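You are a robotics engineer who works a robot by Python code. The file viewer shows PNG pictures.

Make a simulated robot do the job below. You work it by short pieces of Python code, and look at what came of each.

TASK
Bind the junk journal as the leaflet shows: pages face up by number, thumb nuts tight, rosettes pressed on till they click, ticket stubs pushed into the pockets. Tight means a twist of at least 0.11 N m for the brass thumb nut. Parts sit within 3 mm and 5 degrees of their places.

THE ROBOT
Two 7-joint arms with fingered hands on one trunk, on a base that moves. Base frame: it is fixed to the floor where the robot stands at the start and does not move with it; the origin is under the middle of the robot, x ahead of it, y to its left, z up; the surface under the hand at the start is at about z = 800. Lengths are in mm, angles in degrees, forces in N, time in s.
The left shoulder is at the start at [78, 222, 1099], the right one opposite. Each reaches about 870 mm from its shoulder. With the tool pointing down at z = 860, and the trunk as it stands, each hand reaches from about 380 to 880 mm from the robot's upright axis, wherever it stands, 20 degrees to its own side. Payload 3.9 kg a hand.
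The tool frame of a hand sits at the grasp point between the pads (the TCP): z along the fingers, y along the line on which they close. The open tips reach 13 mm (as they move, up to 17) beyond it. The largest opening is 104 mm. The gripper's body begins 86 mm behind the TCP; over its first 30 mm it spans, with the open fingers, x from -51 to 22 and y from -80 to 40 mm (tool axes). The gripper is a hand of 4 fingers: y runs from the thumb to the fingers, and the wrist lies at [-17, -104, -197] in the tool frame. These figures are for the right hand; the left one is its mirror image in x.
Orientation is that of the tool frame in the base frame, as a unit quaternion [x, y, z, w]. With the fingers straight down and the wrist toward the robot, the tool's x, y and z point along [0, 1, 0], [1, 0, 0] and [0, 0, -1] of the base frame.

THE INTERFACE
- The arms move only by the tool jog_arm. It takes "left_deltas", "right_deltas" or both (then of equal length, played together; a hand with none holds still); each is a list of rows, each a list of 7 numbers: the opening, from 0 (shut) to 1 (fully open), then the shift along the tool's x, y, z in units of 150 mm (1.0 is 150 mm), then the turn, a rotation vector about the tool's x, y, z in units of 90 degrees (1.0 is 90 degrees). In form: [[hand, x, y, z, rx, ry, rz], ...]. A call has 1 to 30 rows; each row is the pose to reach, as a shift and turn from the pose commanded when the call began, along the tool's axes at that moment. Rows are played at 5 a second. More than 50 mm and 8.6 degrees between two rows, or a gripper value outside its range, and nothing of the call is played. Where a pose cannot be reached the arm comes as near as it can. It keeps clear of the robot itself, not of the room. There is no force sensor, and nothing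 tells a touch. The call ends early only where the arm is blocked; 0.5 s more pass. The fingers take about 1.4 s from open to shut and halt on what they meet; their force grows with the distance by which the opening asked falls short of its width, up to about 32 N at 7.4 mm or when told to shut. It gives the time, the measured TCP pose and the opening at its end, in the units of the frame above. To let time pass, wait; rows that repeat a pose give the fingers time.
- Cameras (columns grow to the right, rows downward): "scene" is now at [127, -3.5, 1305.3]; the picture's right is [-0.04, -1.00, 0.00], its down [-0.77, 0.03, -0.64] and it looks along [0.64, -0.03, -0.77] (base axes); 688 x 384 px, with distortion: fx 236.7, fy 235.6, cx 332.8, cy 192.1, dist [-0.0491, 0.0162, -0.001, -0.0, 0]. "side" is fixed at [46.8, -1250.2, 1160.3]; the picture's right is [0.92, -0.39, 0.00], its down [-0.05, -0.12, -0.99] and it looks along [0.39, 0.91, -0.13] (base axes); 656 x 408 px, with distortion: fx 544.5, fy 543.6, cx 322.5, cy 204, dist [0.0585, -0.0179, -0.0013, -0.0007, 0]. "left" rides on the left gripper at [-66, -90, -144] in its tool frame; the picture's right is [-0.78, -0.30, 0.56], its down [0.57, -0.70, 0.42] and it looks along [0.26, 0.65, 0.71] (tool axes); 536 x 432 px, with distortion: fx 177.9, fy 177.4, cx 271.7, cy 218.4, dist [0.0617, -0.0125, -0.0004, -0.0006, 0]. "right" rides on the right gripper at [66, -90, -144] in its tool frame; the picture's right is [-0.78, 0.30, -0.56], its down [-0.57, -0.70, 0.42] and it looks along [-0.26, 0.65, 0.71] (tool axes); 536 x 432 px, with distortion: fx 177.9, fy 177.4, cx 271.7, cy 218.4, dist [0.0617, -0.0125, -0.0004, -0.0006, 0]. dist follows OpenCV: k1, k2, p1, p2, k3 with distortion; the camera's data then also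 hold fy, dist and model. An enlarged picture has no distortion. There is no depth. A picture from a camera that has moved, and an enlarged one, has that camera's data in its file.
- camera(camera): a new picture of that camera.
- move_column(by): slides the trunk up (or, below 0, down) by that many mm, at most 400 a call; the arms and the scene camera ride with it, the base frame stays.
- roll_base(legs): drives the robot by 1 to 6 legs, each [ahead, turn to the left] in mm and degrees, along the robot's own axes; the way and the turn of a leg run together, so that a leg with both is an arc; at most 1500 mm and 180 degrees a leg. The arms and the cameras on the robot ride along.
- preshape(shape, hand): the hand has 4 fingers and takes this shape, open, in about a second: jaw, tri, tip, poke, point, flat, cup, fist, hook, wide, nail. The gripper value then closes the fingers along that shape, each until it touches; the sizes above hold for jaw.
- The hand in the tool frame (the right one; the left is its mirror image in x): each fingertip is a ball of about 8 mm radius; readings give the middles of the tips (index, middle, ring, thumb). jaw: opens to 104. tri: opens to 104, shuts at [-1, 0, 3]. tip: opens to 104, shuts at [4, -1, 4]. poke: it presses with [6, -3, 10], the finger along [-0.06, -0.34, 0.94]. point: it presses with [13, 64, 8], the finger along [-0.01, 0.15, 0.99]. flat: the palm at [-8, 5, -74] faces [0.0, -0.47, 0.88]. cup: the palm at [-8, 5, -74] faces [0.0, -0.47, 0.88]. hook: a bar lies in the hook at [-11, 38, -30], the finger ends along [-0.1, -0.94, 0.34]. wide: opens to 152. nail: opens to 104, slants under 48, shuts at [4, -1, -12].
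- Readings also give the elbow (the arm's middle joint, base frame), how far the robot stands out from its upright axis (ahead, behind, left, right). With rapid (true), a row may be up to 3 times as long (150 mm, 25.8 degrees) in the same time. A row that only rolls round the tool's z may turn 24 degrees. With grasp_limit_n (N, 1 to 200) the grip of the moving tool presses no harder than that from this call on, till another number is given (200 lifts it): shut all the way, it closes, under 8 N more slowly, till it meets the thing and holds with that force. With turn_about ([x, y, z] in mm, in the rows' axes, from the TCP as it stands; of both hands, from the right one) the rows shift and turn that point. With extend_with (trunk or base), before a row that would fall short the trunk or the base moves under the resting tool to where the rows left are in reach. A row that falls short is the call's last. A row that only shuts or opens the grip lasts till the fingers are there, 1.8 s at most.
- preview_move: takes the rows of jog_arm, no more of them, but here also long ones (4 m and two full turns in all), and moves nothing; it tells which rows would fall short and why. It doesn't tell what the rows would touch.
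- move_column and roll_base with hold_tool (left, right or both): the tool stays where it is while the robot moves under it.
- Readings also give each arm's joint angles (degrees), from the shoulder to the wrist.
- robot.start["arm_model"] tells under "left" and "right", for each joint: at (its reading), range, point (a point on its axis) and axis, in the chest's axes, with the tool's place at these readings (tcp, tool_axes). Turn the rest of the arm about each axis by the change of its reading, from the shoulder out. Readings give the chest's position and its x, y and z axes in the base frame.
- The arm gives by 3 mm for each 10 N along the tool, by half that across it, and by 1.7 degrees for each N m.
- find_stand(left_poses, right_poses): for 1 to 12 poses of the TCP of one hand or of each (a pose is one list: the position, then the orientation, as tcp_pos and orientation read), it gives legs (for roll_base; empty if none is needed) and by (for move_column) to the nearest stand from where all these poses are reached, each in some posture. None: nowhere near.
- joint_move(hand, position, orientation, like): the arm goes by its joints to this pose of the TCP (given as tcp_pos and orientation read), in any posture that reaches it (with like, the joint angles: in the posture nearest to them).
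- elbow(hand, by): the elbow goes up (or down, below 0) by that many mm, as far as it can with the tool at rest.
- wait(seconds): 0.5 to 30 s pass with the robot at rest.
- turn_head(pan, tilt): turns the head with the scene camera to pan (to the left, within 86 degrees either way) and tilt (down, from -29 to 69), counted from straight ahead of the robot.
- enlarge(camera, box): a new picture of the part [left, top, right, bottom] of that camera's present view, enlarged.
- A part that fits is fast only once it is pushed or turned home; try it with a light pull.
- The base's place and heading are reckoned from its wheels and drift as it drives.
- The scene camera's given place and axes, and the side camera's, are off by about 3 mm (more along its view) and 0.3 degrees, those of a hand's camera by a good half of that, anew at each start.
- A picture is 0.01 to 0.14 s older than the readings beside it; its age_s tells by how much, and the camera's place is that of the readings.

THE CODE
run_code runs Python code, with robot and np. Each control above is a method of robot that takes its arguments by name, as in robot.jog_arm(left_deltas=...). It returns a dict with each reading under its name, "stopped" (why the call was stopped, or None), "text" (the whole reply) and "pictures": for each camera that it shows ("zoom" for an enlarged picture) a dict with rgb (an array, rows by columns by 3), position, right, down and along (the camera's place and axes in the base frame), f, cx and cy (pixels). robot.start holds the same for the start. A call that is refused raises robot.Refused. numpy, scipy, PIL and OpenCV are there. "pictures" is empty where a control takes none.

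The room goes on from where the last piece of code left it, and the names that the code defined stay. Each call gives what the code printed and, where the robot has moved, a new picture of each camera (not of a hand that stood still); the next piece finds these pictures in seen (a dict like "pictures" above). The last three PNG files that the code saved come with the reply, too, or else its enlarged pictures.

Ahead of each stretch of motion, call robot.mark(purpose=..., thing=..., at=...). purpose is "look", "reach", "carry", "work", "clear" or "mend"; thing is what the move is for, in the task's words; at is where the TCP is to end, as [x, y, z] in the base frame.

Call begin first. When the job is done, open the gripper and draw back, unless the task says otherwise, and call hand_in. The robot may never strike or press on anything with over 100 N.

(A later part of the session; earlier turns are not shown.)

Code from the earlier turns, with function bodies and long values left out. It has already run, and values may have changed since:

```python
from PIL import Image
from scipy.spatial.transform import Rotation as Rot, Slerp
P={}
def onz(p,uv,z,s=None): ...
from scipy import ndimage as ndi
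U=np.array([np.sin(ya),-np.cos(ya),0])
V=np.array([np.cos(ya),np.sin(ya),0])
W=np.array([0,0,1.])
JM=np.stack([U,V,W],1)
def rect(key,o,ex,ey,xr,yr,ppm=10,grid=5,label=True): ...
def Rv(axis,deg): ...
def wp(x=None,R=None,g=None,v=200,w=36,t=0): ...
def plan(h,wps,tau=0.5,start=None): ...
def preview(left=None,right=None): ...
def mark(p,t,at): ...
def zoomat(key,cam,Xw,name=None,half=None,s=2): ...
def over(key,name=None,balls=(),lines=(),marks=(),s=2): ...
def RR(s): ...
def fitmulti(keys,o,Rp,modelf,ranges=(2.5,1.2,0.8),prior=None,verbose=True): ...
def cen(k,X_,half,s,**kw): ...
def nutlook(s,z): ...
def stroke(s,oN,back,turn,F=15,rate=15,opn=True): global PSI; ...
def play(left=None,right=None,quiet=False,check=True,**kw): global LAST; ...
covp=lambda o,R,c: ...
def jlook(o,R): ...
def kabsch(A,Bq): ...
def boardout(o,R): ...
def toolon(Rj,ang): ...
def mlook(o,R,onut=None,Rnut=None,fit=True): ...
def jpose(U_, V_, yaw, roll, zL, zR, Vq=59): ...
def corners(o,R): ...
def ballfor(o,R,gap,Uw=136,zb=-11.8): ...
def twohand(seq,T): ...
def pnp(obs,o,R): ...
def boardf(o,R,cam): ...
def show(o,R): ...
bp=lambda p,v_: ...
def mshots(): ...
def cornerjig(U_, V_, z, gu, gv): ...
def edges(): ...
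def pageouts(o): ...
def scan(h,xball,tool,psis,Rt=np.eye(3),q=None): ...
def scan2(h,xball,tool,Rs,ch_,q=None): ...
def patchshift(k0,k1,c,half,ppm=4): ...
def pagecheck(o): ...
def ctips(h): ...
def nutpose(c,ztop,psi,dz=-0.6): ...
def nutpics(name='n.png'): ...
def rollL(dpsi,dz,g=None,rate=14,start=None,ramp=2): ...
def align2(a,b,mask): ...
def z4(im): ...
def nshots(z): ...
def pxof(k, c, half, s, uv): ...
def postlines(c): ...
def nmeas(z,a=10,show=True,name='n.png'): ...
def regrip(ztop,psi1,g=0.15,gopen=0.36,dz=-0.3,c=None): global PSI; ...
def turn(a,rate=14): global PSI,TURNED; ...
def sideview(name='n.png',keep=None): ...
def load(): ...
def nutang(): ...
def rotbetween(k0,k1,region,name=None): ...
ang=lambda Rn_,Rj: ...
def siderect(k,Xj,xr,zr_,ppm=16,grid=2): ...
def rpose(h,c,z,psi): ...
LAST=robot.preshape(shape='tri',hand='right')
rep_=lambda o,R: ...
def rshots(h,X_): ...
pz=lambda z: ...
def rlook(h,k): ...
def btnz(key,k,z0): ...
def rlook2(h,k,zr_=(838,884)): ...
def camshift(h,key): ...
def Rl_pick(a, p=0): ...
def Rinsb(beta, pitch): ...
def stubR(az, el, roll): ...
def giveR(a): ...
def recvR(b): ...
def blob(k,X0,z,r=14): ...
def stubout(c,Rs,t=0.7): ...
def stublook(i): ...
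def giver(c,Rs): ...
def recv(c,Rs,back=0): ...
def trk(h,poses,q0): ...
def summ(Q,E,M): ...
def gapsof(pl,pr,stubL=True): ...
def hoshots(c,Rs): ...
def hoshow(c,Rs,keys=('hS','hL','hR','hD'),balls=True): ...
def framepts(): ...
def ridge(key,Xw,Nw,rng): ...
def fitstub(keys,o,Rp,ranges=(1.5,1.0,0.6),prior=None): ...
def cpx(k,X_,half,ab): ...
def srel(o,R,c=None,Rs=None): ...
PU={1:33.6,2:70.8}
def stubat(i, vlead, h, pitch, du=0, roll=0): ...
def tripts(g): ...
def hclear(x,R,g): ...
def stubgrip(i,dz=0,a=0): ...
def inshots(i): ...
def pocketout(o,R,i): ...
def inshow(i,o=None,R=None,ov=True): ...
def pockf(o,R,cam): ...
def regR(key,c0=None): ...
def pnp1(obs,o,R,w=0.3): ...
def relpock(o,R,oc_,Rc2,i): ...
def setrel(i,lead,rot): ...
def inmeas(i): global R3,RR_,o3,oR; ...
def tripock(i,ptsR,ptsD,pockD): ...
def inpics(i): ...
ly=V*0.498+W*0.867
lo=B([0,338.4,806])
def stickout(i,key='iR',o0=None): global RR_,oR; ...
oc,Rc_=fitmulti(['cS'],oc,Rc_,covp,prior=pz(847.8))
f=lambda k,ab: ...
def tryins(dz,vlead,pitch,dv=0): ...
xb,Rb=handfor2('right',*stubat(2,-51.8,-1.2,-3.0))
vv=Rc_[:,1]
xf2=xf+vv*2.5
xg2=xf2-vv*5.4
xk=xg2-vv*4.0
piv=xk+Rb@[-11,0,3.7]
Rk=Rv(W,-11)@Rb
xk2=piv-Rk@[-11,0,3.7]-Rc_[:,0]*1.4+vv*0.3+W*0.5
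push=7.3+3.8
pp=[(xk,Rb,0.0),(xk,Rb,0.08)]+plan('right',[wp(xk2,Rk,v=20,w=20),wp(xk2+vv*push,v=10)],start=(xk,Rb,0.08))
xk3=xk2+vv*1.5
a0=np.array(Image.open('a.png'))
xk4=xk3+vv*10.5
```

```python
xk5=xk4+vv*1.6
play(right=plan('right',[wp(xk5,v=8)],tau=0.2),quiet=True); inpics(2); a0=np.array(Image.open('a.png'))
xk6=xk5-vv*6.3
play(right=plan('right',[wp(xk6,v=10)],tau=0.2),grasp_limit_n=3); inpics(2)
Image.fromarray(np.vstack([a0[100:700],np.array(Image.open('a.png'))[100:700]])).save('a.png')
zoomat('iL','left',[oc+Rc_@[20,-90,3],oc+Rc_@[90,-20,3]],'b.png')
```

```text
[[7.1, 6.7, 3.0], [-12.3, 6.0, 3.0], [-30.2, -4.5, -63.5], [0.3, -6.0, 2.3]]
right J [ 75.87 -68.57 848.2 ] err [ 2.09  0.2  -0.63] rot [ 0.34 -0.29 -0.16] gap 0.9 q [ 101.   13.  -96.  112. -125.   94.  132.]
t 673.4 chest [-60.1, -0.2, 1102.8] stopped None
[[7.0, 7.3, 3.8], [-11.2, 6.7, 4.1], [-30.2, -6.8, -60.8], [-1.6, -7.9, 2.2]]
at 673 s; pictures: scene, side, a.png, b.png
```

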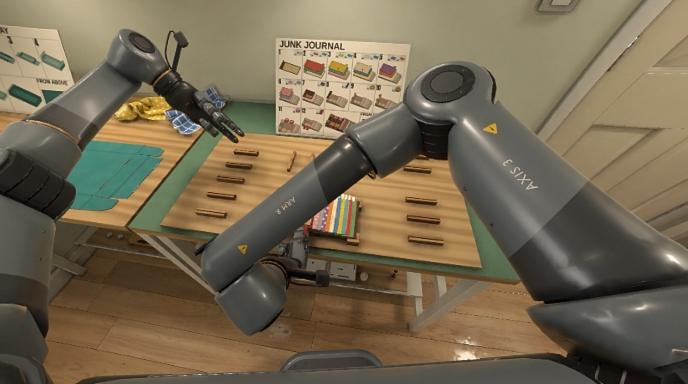

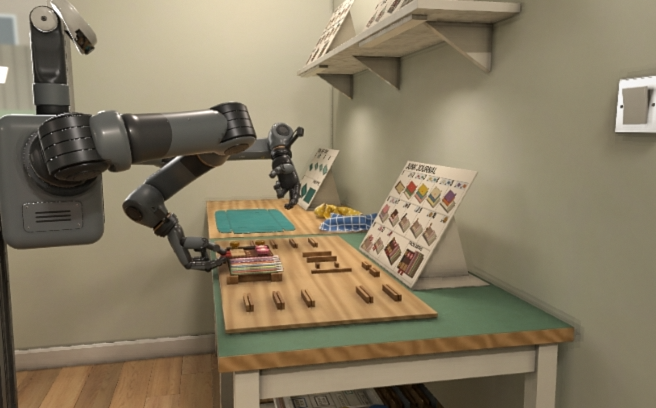

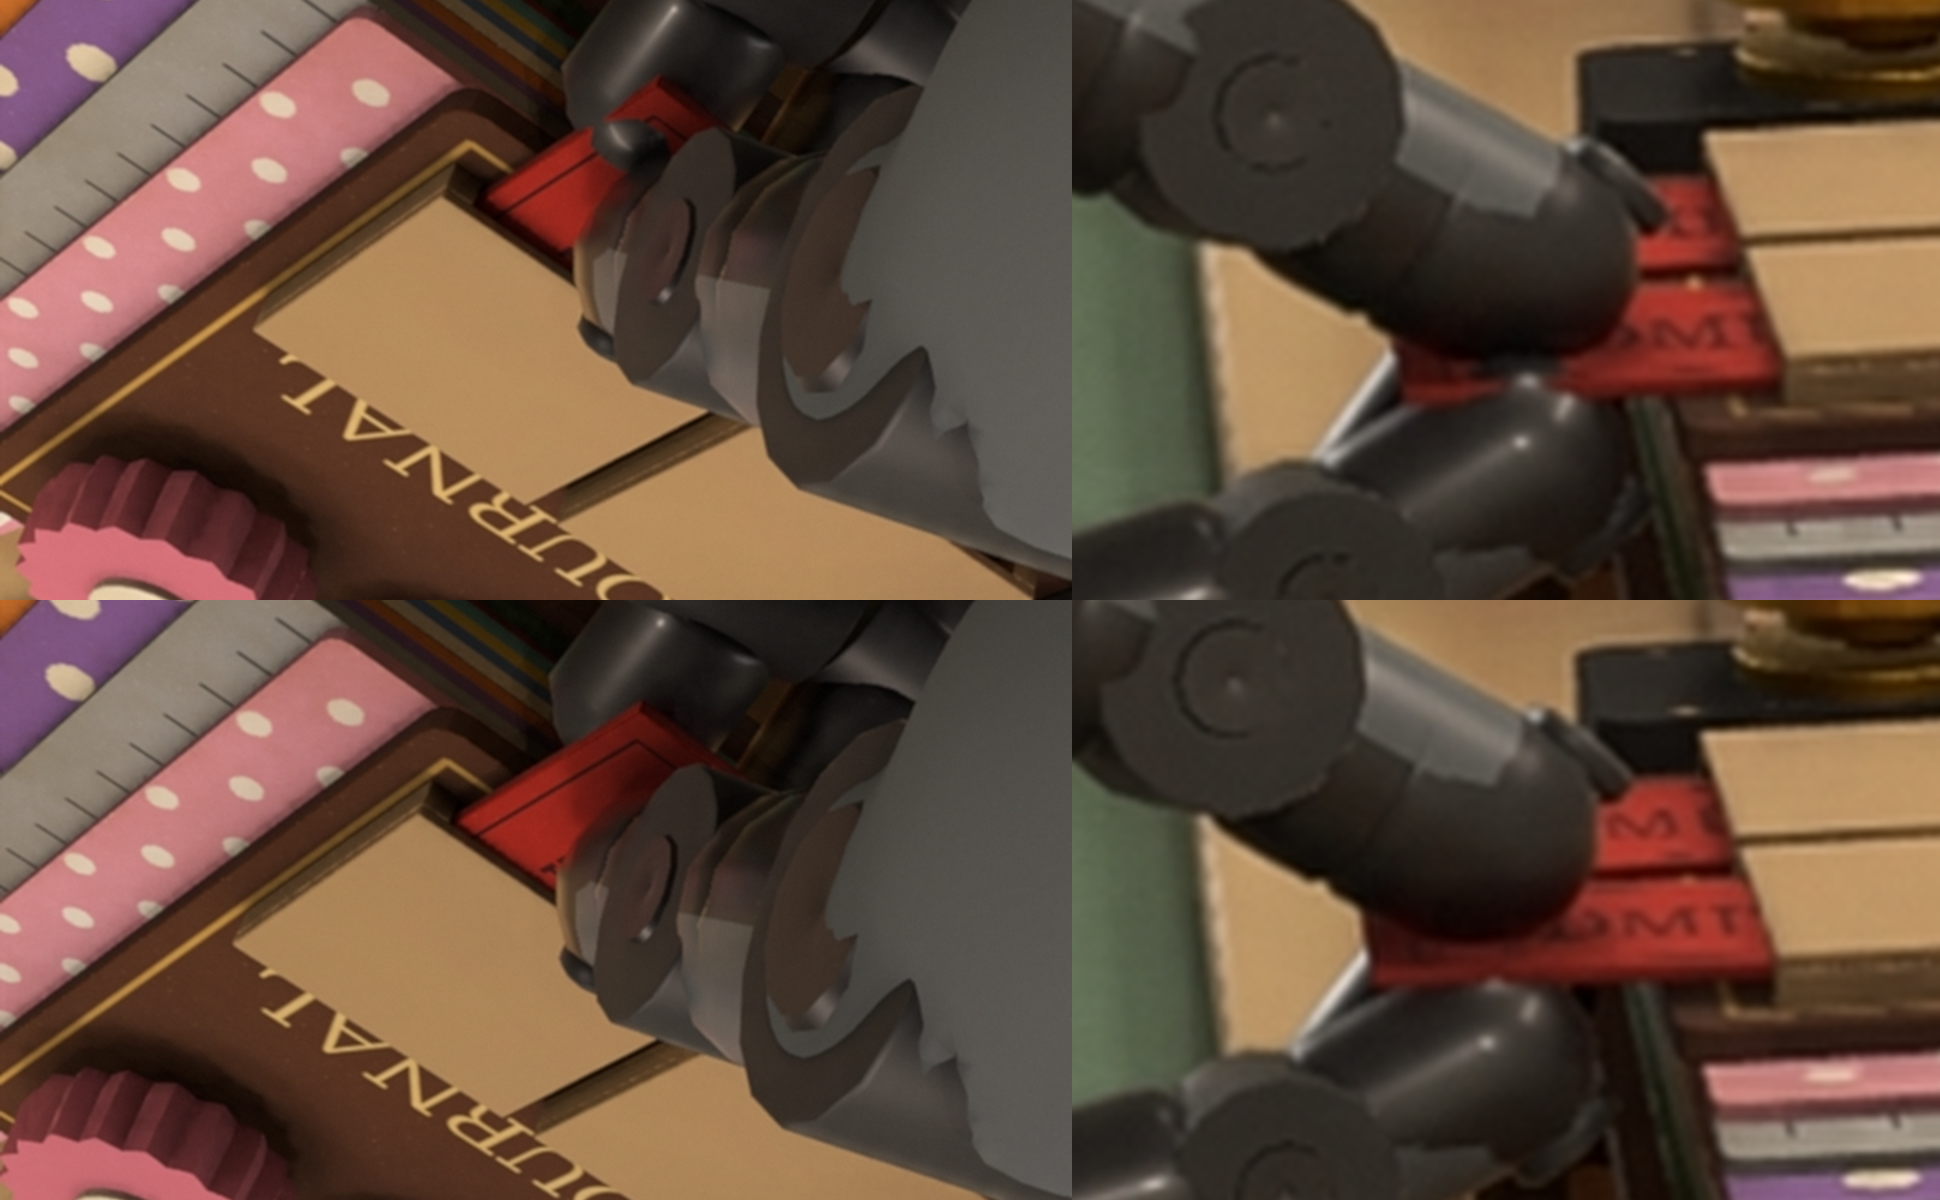

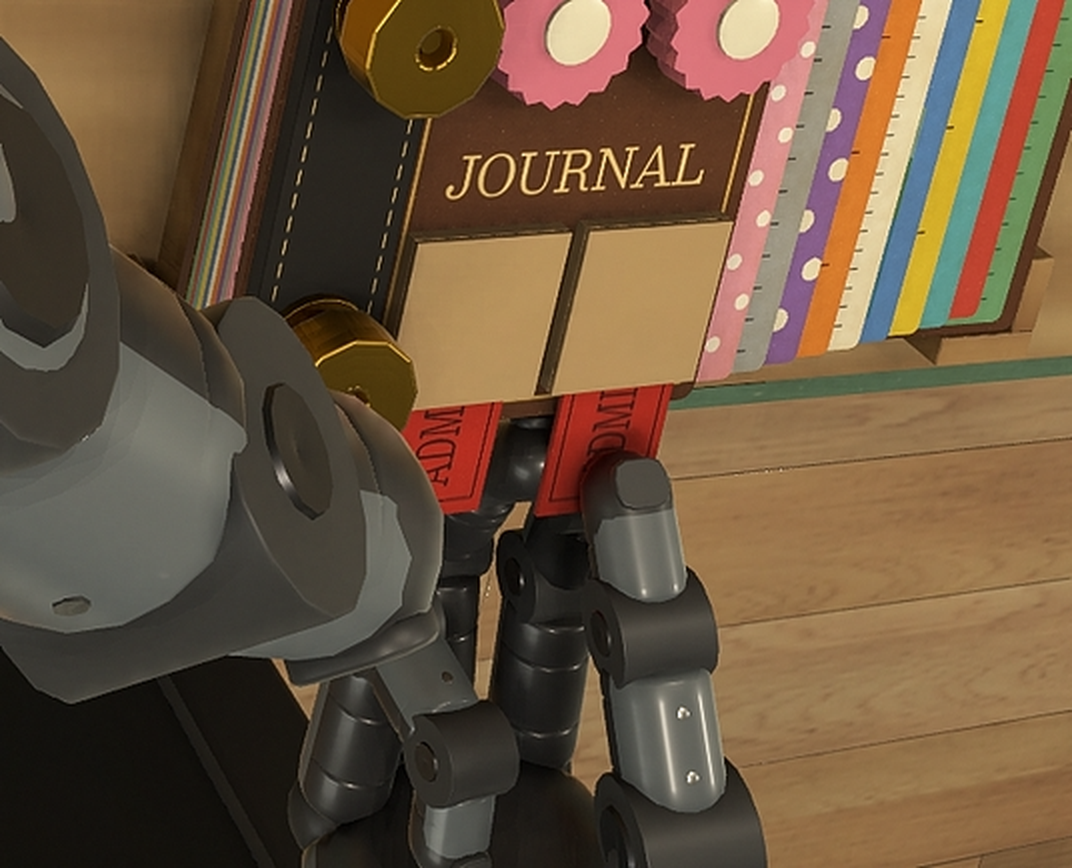

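```python
def edge1d(prof,x0,ppm,sign,lo,hi):
    g=ndi.gaussian_filter1d(prof,2.0,order=1)*sign; xs=x0+np.arange(len(g))/ppm; m=(xs>lo)&(xs<hi); i=np.nonzero(m)[0][g[m].argmax()]
    w=np.maximum(g[i-6:i+7]-0.5*g[i],0); return float((xs[i-6:i+7]*w).sum()/w.sum())
ims=[]
for k in ('jD','cS'):
    a=rect(k,oc+Rc_@[0,0,1.4],Rc_[:,1],-Rc_[:,0],(-85,-5),(-56,-12),ppm=20,grid=0).astype(float); b=rect(k,oc+Rc_@[0,0,3.6],Rc_[:,1],-Rc_[:,0],(-85,-5),(-56,-12),ppm=20,grid=0).astype(float)
    out=[]
    for u in (26,33.7,41):
        r=int((u-12)*20); pa=a[r-40:r+40].mean(0); pb=b[r-40:r+40].mean(0)
        red=(pa[:,0]-pa[:,1]); out.append((round(edge1d(red,-85,20,1,-78,-70),2),round(edge1d(pb[:,1],-85,20,1,-51,-45),2),round(edge1d(pb[:,1],-85,20,-1,-17,-11),2)))
    print(k,out); ims.append(a.astype(np.uint8)[::2,::2])
L=rect('fa',lo,U,ly,(170,260),(0,85),ppm=24,grid=0).astype(float)
for x in (820,1250):
    p=L[:,x-60:x+60].mean(1).sum(1); p=ndi.gaussian_filter1d(p,1.5)
    def mn(c):
        s=p[c-14:c+15]; w=np.maximum(min(s[0],s[-1])-s,0); return (np.arange(c-14,c+15)*w).sum()/w.sum()
    top,mouth,end=mn(1116),mn(1512),mn(1812); p2=L[:,1010:1050].mean(1).sum(1); p=ndi.gaussian_filter1d(p2,1.5); ct,cb=mn(310),mn(1594); sc=110/(cb-ct)
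    print('leaflet: roof',round((mouth-top)*sc,2),'mouth-end',round((end-mouth)*sc,2),'edge-end',round((end-cb)*sc,2))
Image.fromarray(np.hstack(ims)).save('a.png')
```

```text
jD [(-72.91, -47.97, -13.67), (-73.06, -47.76, -13.83), (-72.91, -47.85, -13.67)]
cS [(-74.0, -48.19, -14.3), (-73.85, -48.12, -14.26), (-73.77, -48.09, -14.21)]
leaflet: roof 34.71 mouth-end 25.14 edge-end 18.78
leaflet: roof 34.7 mouth-end 25.14 edge-end 18.82
at 673 s; pictures: a.png
```

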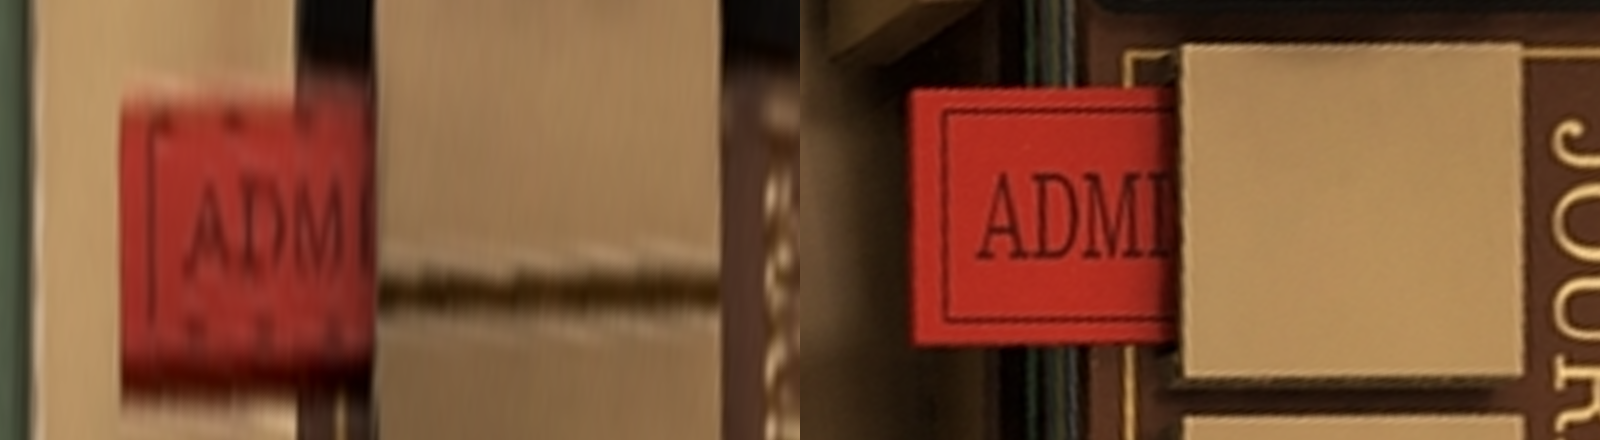

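```python
zoomat('cL','left',[oc+Rc_@[10,-80,3],oc+Rc_@[95,10,3]])
o_,R_=fitmulti(['cL'],oc,Rc_@Rv([0,0,1],1.4),pockf,ranges=(3.0,1.5,0.8,0.5),prior=pz(847.8)); rep_(o_,R_); ocL,RcL=o_,R_
d_=onz(P['iR'],(420,815-600+100),851.4,2)-(oc+Rc_@[87.5,-48.5,3.6]); oR,RR_=regR('iR',oc+d_); oR,RR_=regR('iR',oR); rep_(oR,RR_)
a=rect('cL',ocL+RcL@[0,0,1.4],RcL[:,0],RcL[:,1],(10,95),(-85,-5),ppm=9,grid=5)
b=rect('iR',oR+RR_@[0,0,1.4],RR_[:,0],RR_[:,1],(10,95),(-85,-5),ppm=9,grid=5)
Image.fromarray(np.hstack([a,b])).save('a.png')
def depth(i=2,us=None):
    zoomat('dD','side',[oc+Rc_@[PU[i],-80,0],oc+Rc_@[PU[i],-10,0]])
    out=[]
    b=rect('dD',ocn+Rcn@[0,0,3.6],Rcn[:,1],-Rcn[:,0],(-85,-5),(-PU[i]-8,-PU[i]+8),ppm=20,grid=0).astype(float).mean(0)
    mouth=edge1d(b[:,1],-85,20,1,-52,-44); back=edge1d(b[:,1],-85,20,-1,-18,-10)
    a=rect('dD',ocn+Rcn@[0,0,1.6],Rcn[:,1],-Rcn[:,0],(-85,-5),(-PU[i]-12,-PU[i]-6),ppm=20,grid=0).astype(float).mean(0)
    end=edge1d(a[:,0]-1.5*a[:,1],-85,20,1,-84,-68)
    print('mouth %.2f back %.2f end %.2f  out %.2f'%(mouth,back,end,(mouth+back)/2-17.07-end)); return (mouth+back)/2,end
ocn=oc+V*0.9; Rcn=JM@Rv([0,0,1],1.5); depth(2); depth(1)
Image.fromarray(rect('dD',ocn+Rcn@[0,0,1.6],Rcn[:,1],-Rcn[:,0],(-85,-5),(-95,-10),ppm=10,grid=5)).save('b.png')
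```

```text
fit [('cL', 66, 0.05)]
[  0.69  -0.29 847.8 ] [0.88 0.16 1.28]
 fit [('iR', 55, 0.05)]
 fit [('iR', 57, 0.05)]
[  1.17  -0.65 847.69] [-0.03  0.    1.11]
mouth -47.81 back -13.91 end -75.26  out 27.33
mouth -47.66 back -13.68 end -78.32  out 30.58
at 673 s; pictures: a.png, b.png
```

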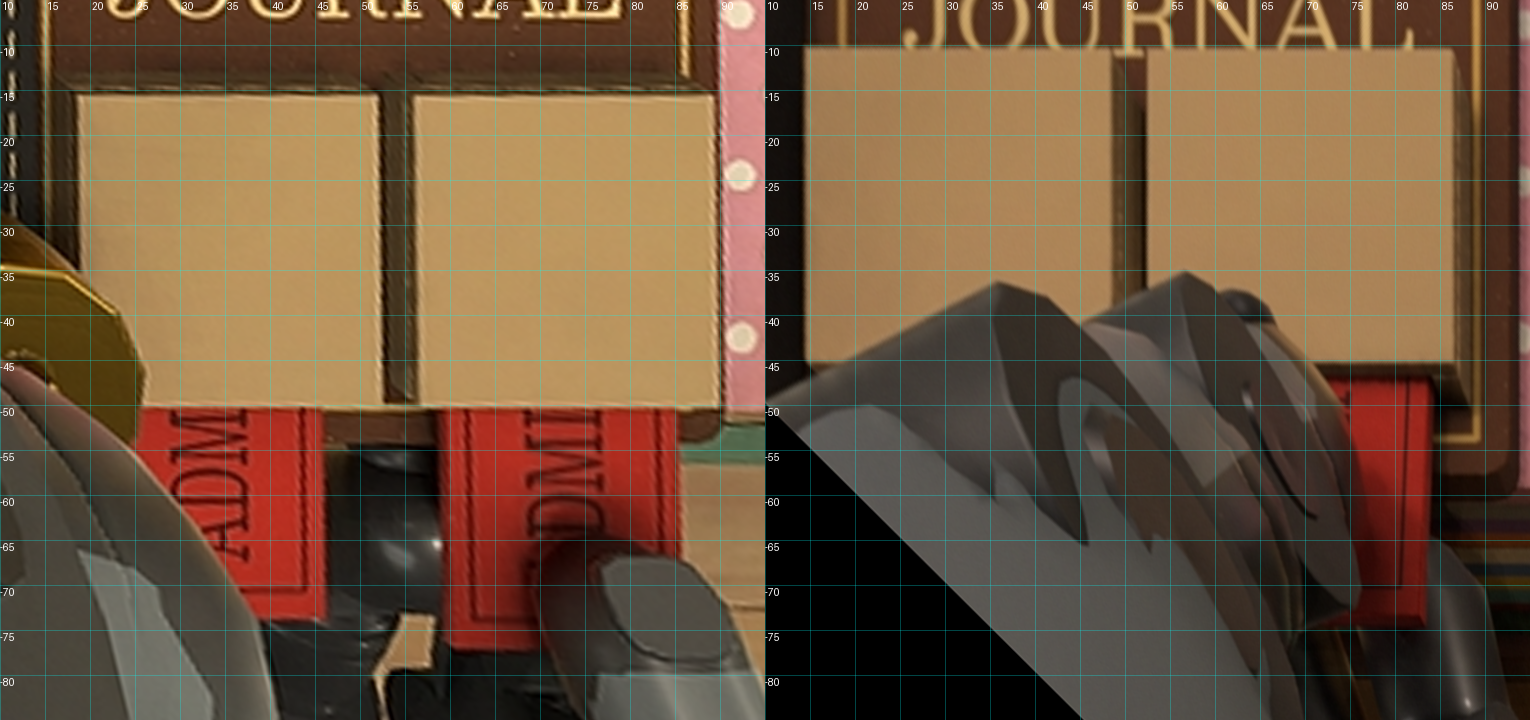

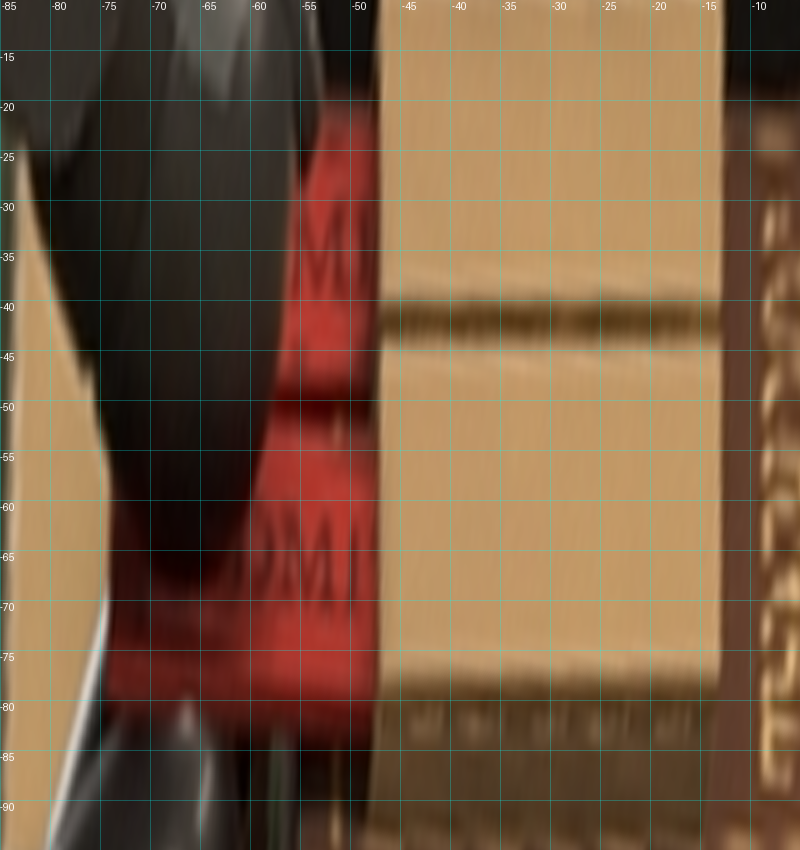

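```python
import inspect
inpics(2); depth(2)
for d in (10,16,22,30):
    pl=plan('right',[wp(xk6-d*vv+[0,0,-0.5],Rk,0.0,v=25)])
    preview(right=pl)
print(LAST['text'])
```

```text
[[7.0, 7.3, 3.8], [-11.2, 6.7, 4.1], [-30.2, -6.8, -60.8], [-1.6, -7.9, 2.2]]
mouth -47.83 back -13.91 end -75.25  out 27.31
5 rows: every row is in reach
right fingertips at the last pose, as now bent (base frame): [[329.0, 50.0, 841.0], [331.0, 68.0, 841.0], [272.0, 95.0, 862.0], [330.0, 58.0, 856.0]]
6 rows: every row is in reach
right fingertips at the last pose, as now bent (base frame): [[323.0, 51.0, 841.0], [325.0, 69.0, 841.0], [266.0, 96.0, 862.0], [324.0, 59.0, 856.0]]
8 rows: every row is in reach
right fingertips at the last pose, as now bent (base frame): [[317.0, 52.0, 841.0], [319.0, 70.0, 840.0], [260.0, 98.0, 862.0], [318.0, 60.0, 856.0]]
9 rows: every row is in reach
right fingertips at the last pose, as now bent (base frame): [[309.0, 54.0, 841.0], [311.0, 72.0, 840.0], [252.0, 99.0, 862.0], [310.0, 62.0, 856.0]]
clock: 673.4
left_tcp_pos: [549.9, 224.3, 985.5]
left_orientation: [0.424, 0.699, -0.571, -0.071]
left_finger_gap: 82.8
left_shape: tri
left_fingertips: [[-10.8, 49.6, 4.1], [10.4, 48.3, 4.4], [29.6, -7.5, -53.8], [-0.1, -50.9, 2.5]]
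left_joint angles: [68.5, 55.7, -55.3, 42.4, -62.1, 101.0, -140.3]
left_elbow: [262.7, 393.1, 1092.5]
right_tcp_pos: [336.6, 54.9, 848.2]
right_orientation: [-0.499, 0.565, -0.5, 0.427]
right_finger_gap: 0.9
right_shape: tri
right_fingertips: [[7.0, 7.3, 3.8], [-11.2, 6.7, 4.1], [-30.2, -6.8, -60.8], [-1.6, -7.9, 2.2]]
right_joint angles: [100.8, 12.6, -96.0, 111.5, -125.4, 94.2, 131.9]
right_elbow: [313.5, -151.8, 1160.8]
right joints allow a turn about the tool's z of: [50.0, -50.0]
trunk travel left (down, up): [-554.0, 386.0]
robot x, y, heading: [-60.8, 1.9, -0.1]
stands out: [711.0, 235.0, 482.0, 291.0]
chest position: [-60.1, -0.2, 1102.8]
chest axes: [[1.0, -0.0006, -0.0002], [0.0006, 1.0, -0.0001], [0.0002, 0.0001, 1.0]]
head pan, tilt: [-2.5, 50.1]
at 673 s; pictures: scene, side, a.png
```

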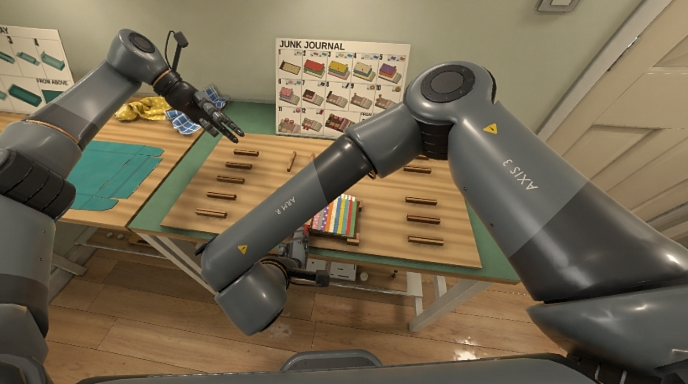

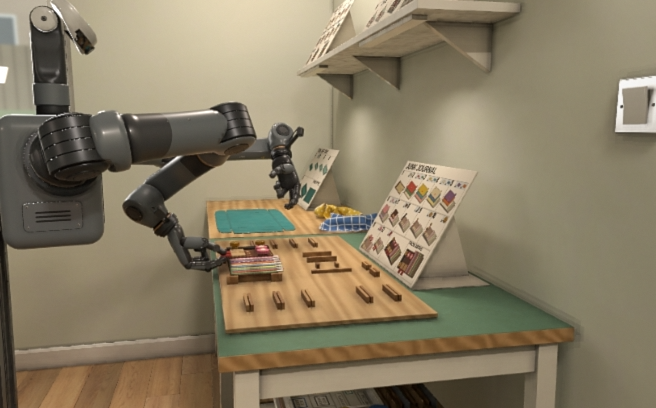

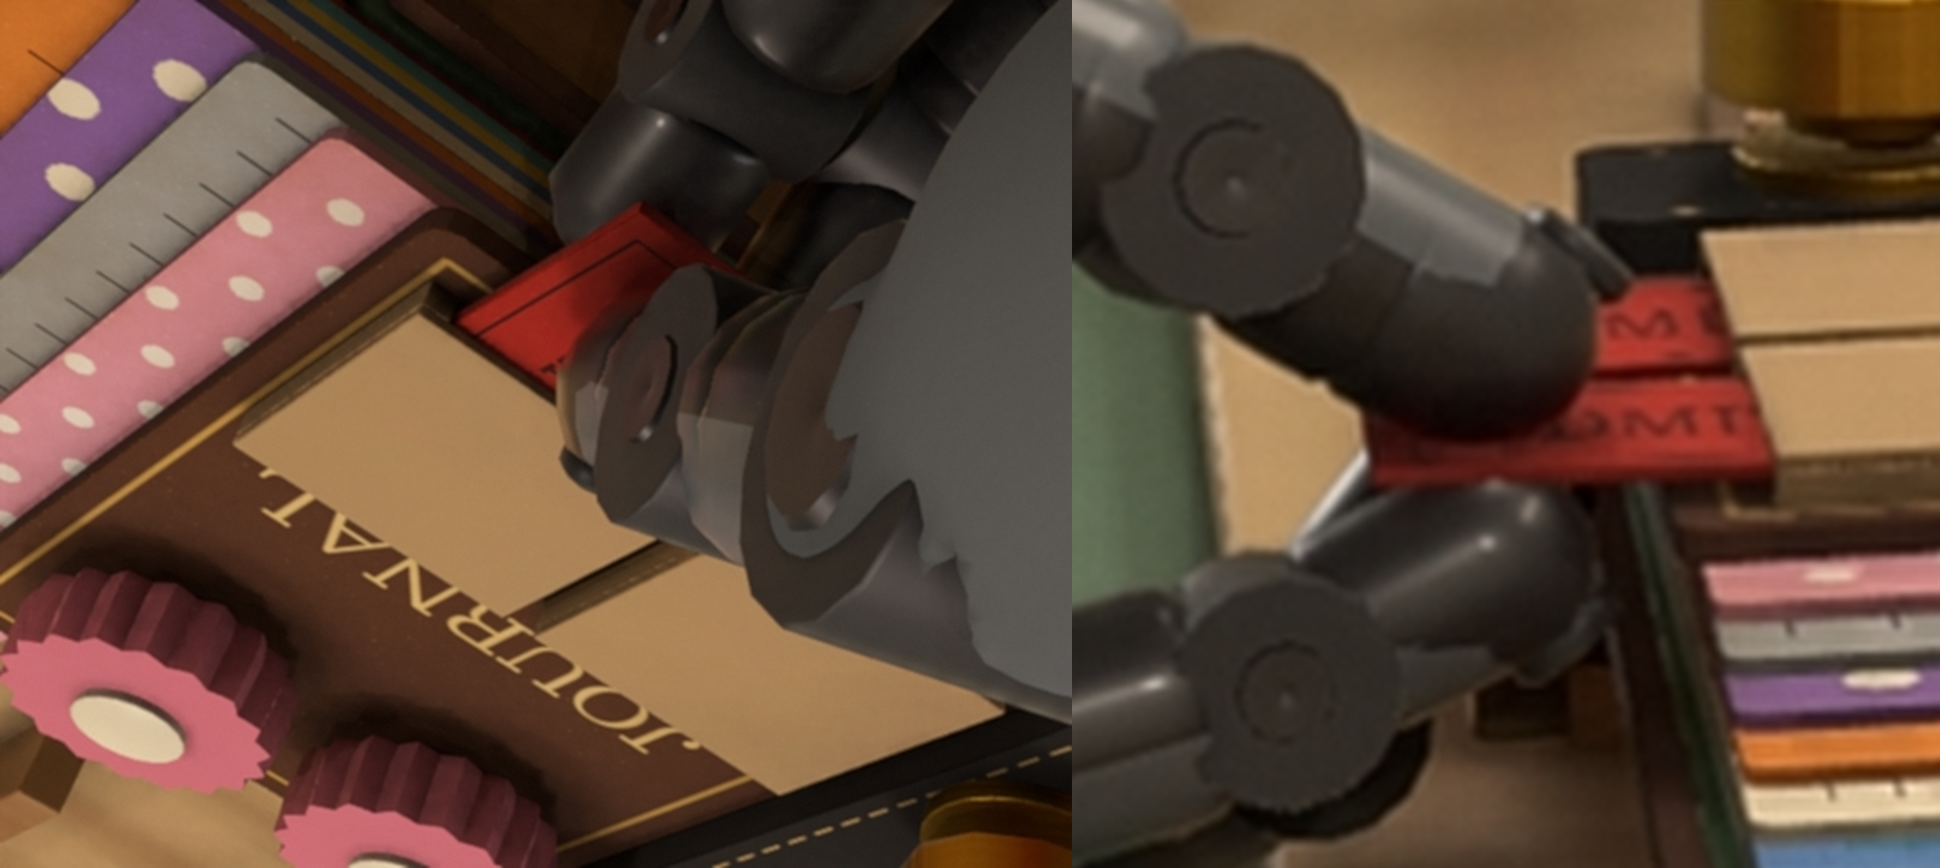

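```python
xw=xk6-30*vv+np.array([0,0,-0.9])
mark('mend','ticket stub',xw)
play(right=plan('right',[wp(xw,Rk,0.0,v=30)]),grasp_limit_n=10)
inpics(2); depth(2)
```

```text
right J [ 76.7  -98.03 847.9 ] err [ 2.92  0.73 -0.04] rot [ 0.44 -0.17 -0.17] gap 0.8 q [ 100.    9.  -95.  112. -125.   98.  135.]
t 675.2 chest [-60.2, -0.2, 1102.8] stopped None
[[7.8, 6.1, 4.2], [-11.6, 6.3, 2.8], [-30.2, -5.1, -63.9], [-0.6, -7.5, 2.2]]
mouth -48.41 back -14.43 end -71.18  out 22.69
at 675 s; pictures: scene, right, side, a.png
```

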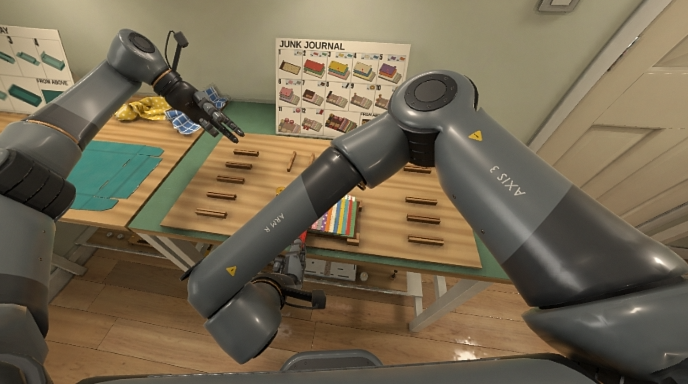

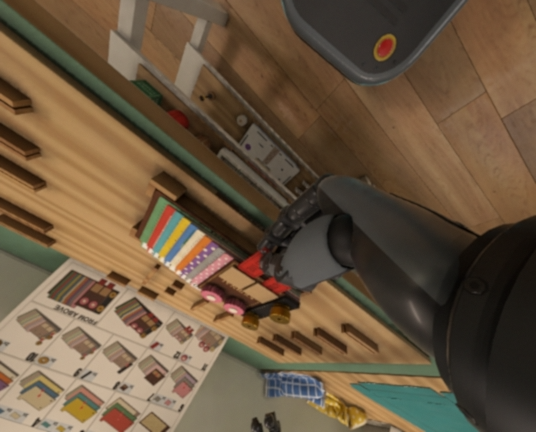

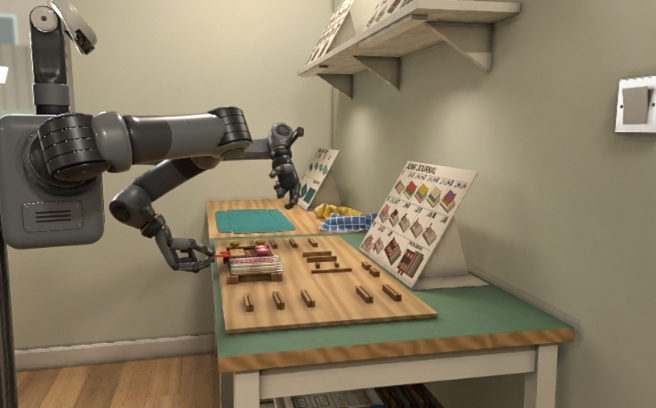

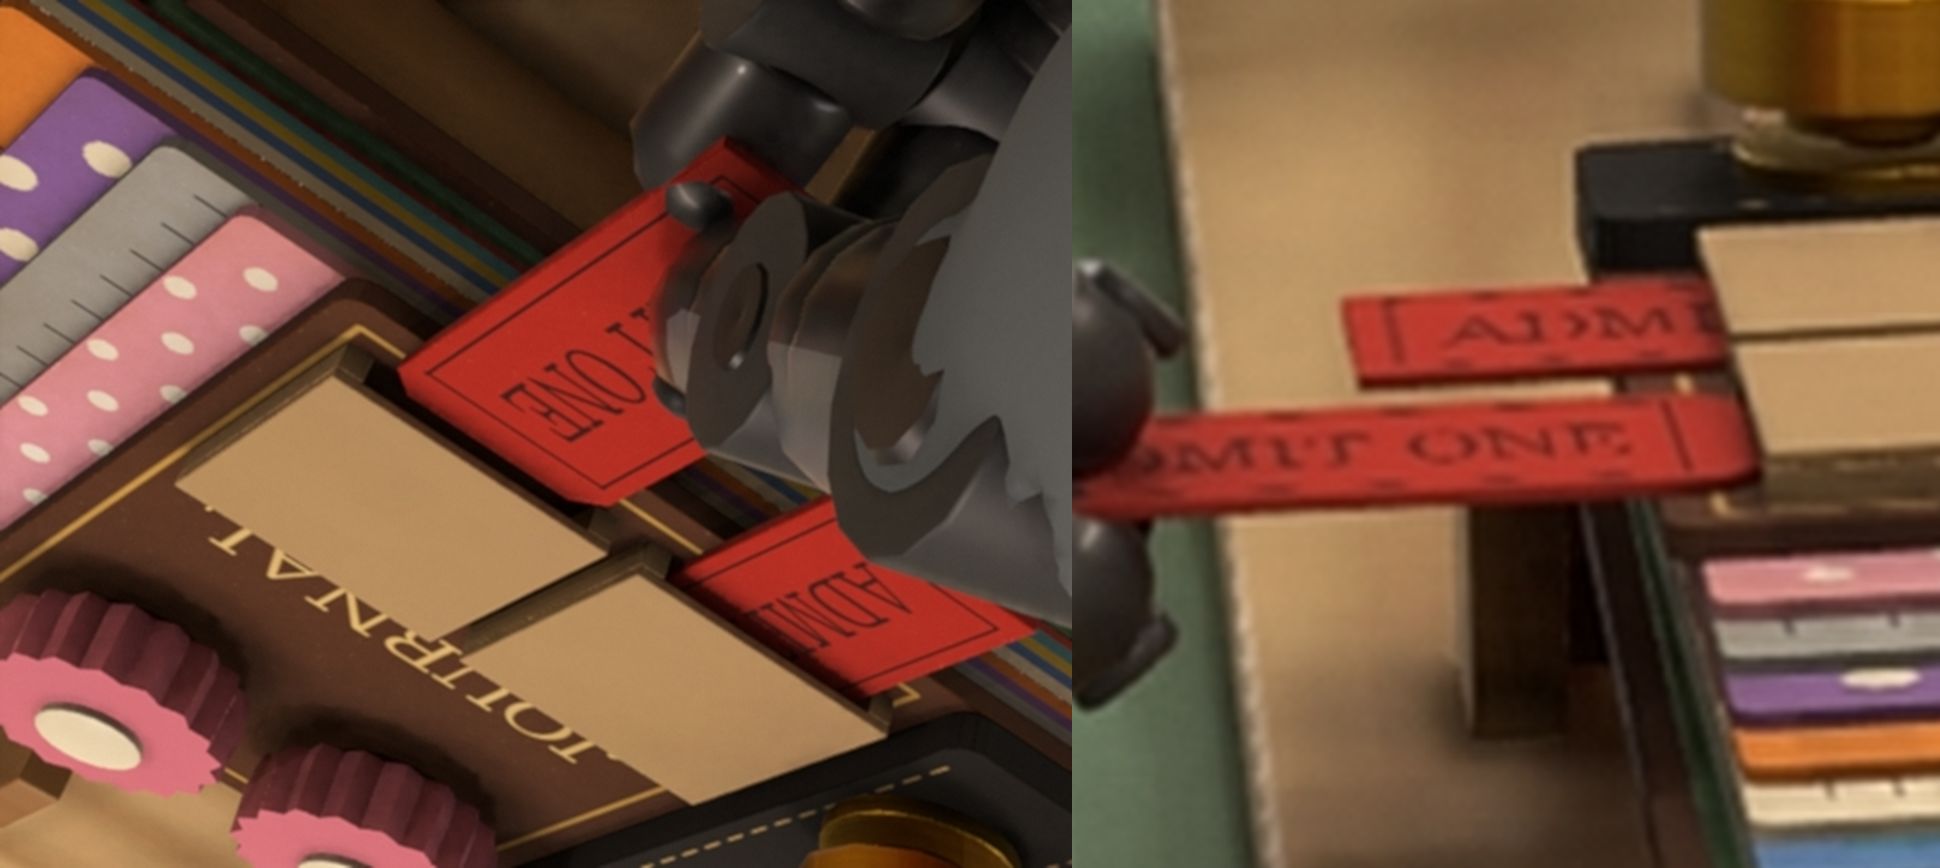

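```python
m=oc+Rc_@[PU[2],-50,2]
zoomat('mR','right',[oc+Rc_@[PU[2]+a,b,2] for a in(-20,20) for b in (-62,-40)])
a=over('mR',None,s=2); b=cen('iD',m,120,16)
print(a.shape,b.shape)
Image.fromarray(a).save('a.png'); Image.fromarray(b).save('b.png')
```

```text
(868, 1072, 3) (240, 240, 3)
at 675 s; pictures: a.png, b.png
```

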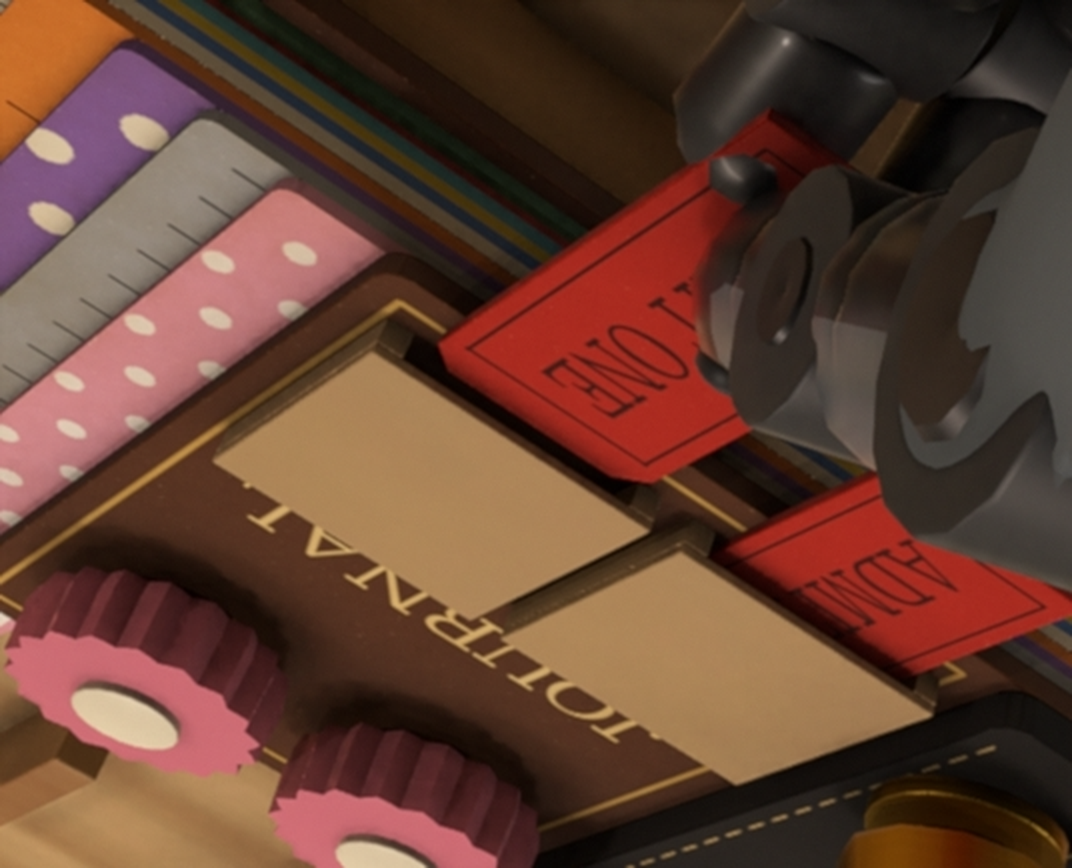

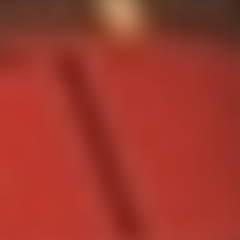

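```python
o1,R1=regR('mR'); rep_(o1,R1)
def stubf(o,R,cam):
    ps=[];ns=[]
    for t in np.linspace(-14,22,13): ps+=[[12.65,t,-0.7]]; ns+=[[1,0,0]]
    for t in np.linspace(8,22,6): ps+=[[-12.65,t,0.7]]; ns+=[[-1,0,0]]
    for t in np.linspace(-8,8,7): ps+=[[t,28,0.7]]; ns+=[[0,1,0]]
    return np.array(ps,float),np.array(ns,float),np.ones(len(ps))
c0=o1+R1@[PU[2],-48.2-1.3-28,0.9]
a=over('mR',None,lines=pocketout(o1,R1,2)+stubout(c0,R1)+stubout(o1+R1@[PU[1],-45.3,0.9],R1),s=2)
zoomat('mD','side',[oc+Rc_@[PU[2],-95,0],oc+Rc_@[PU[2],-10,0]])
o2,R2=fitmulti(['mD'],o1,R1,pockf,ranges=(2.5,1.2,0.6),prior=lambda o_,R_: np.r_[Rot.from_matrix(R1.T@R_).as_rotvec()*1000,(o_-o1)@P['mD']['along']*3])
rep_(o2,R2)
c2=o2+R2@[PU[2],-48.2-1.3-28,0.9]
b=over('mD',None,lines=pocketout(o2,R2,2)+stubout(c2,R2)+stubout(o2+R2@[PU[1],-45.3,0.9],R2),s=3)
Image.fromarray(a).save('a.png'); Image.fromarray(b).save('b.png')
```

```text
fit [('mR', 24, 0.03)]
[ -0.61  -1.32 848.06] [-0.02 -0.    0.76]
 fit [('mD', 72, 0.07)]
[ -0.15   0.65 847.83] [-0.02  0.    0.76]
at 675 s; pictures: a.png, b.png
```

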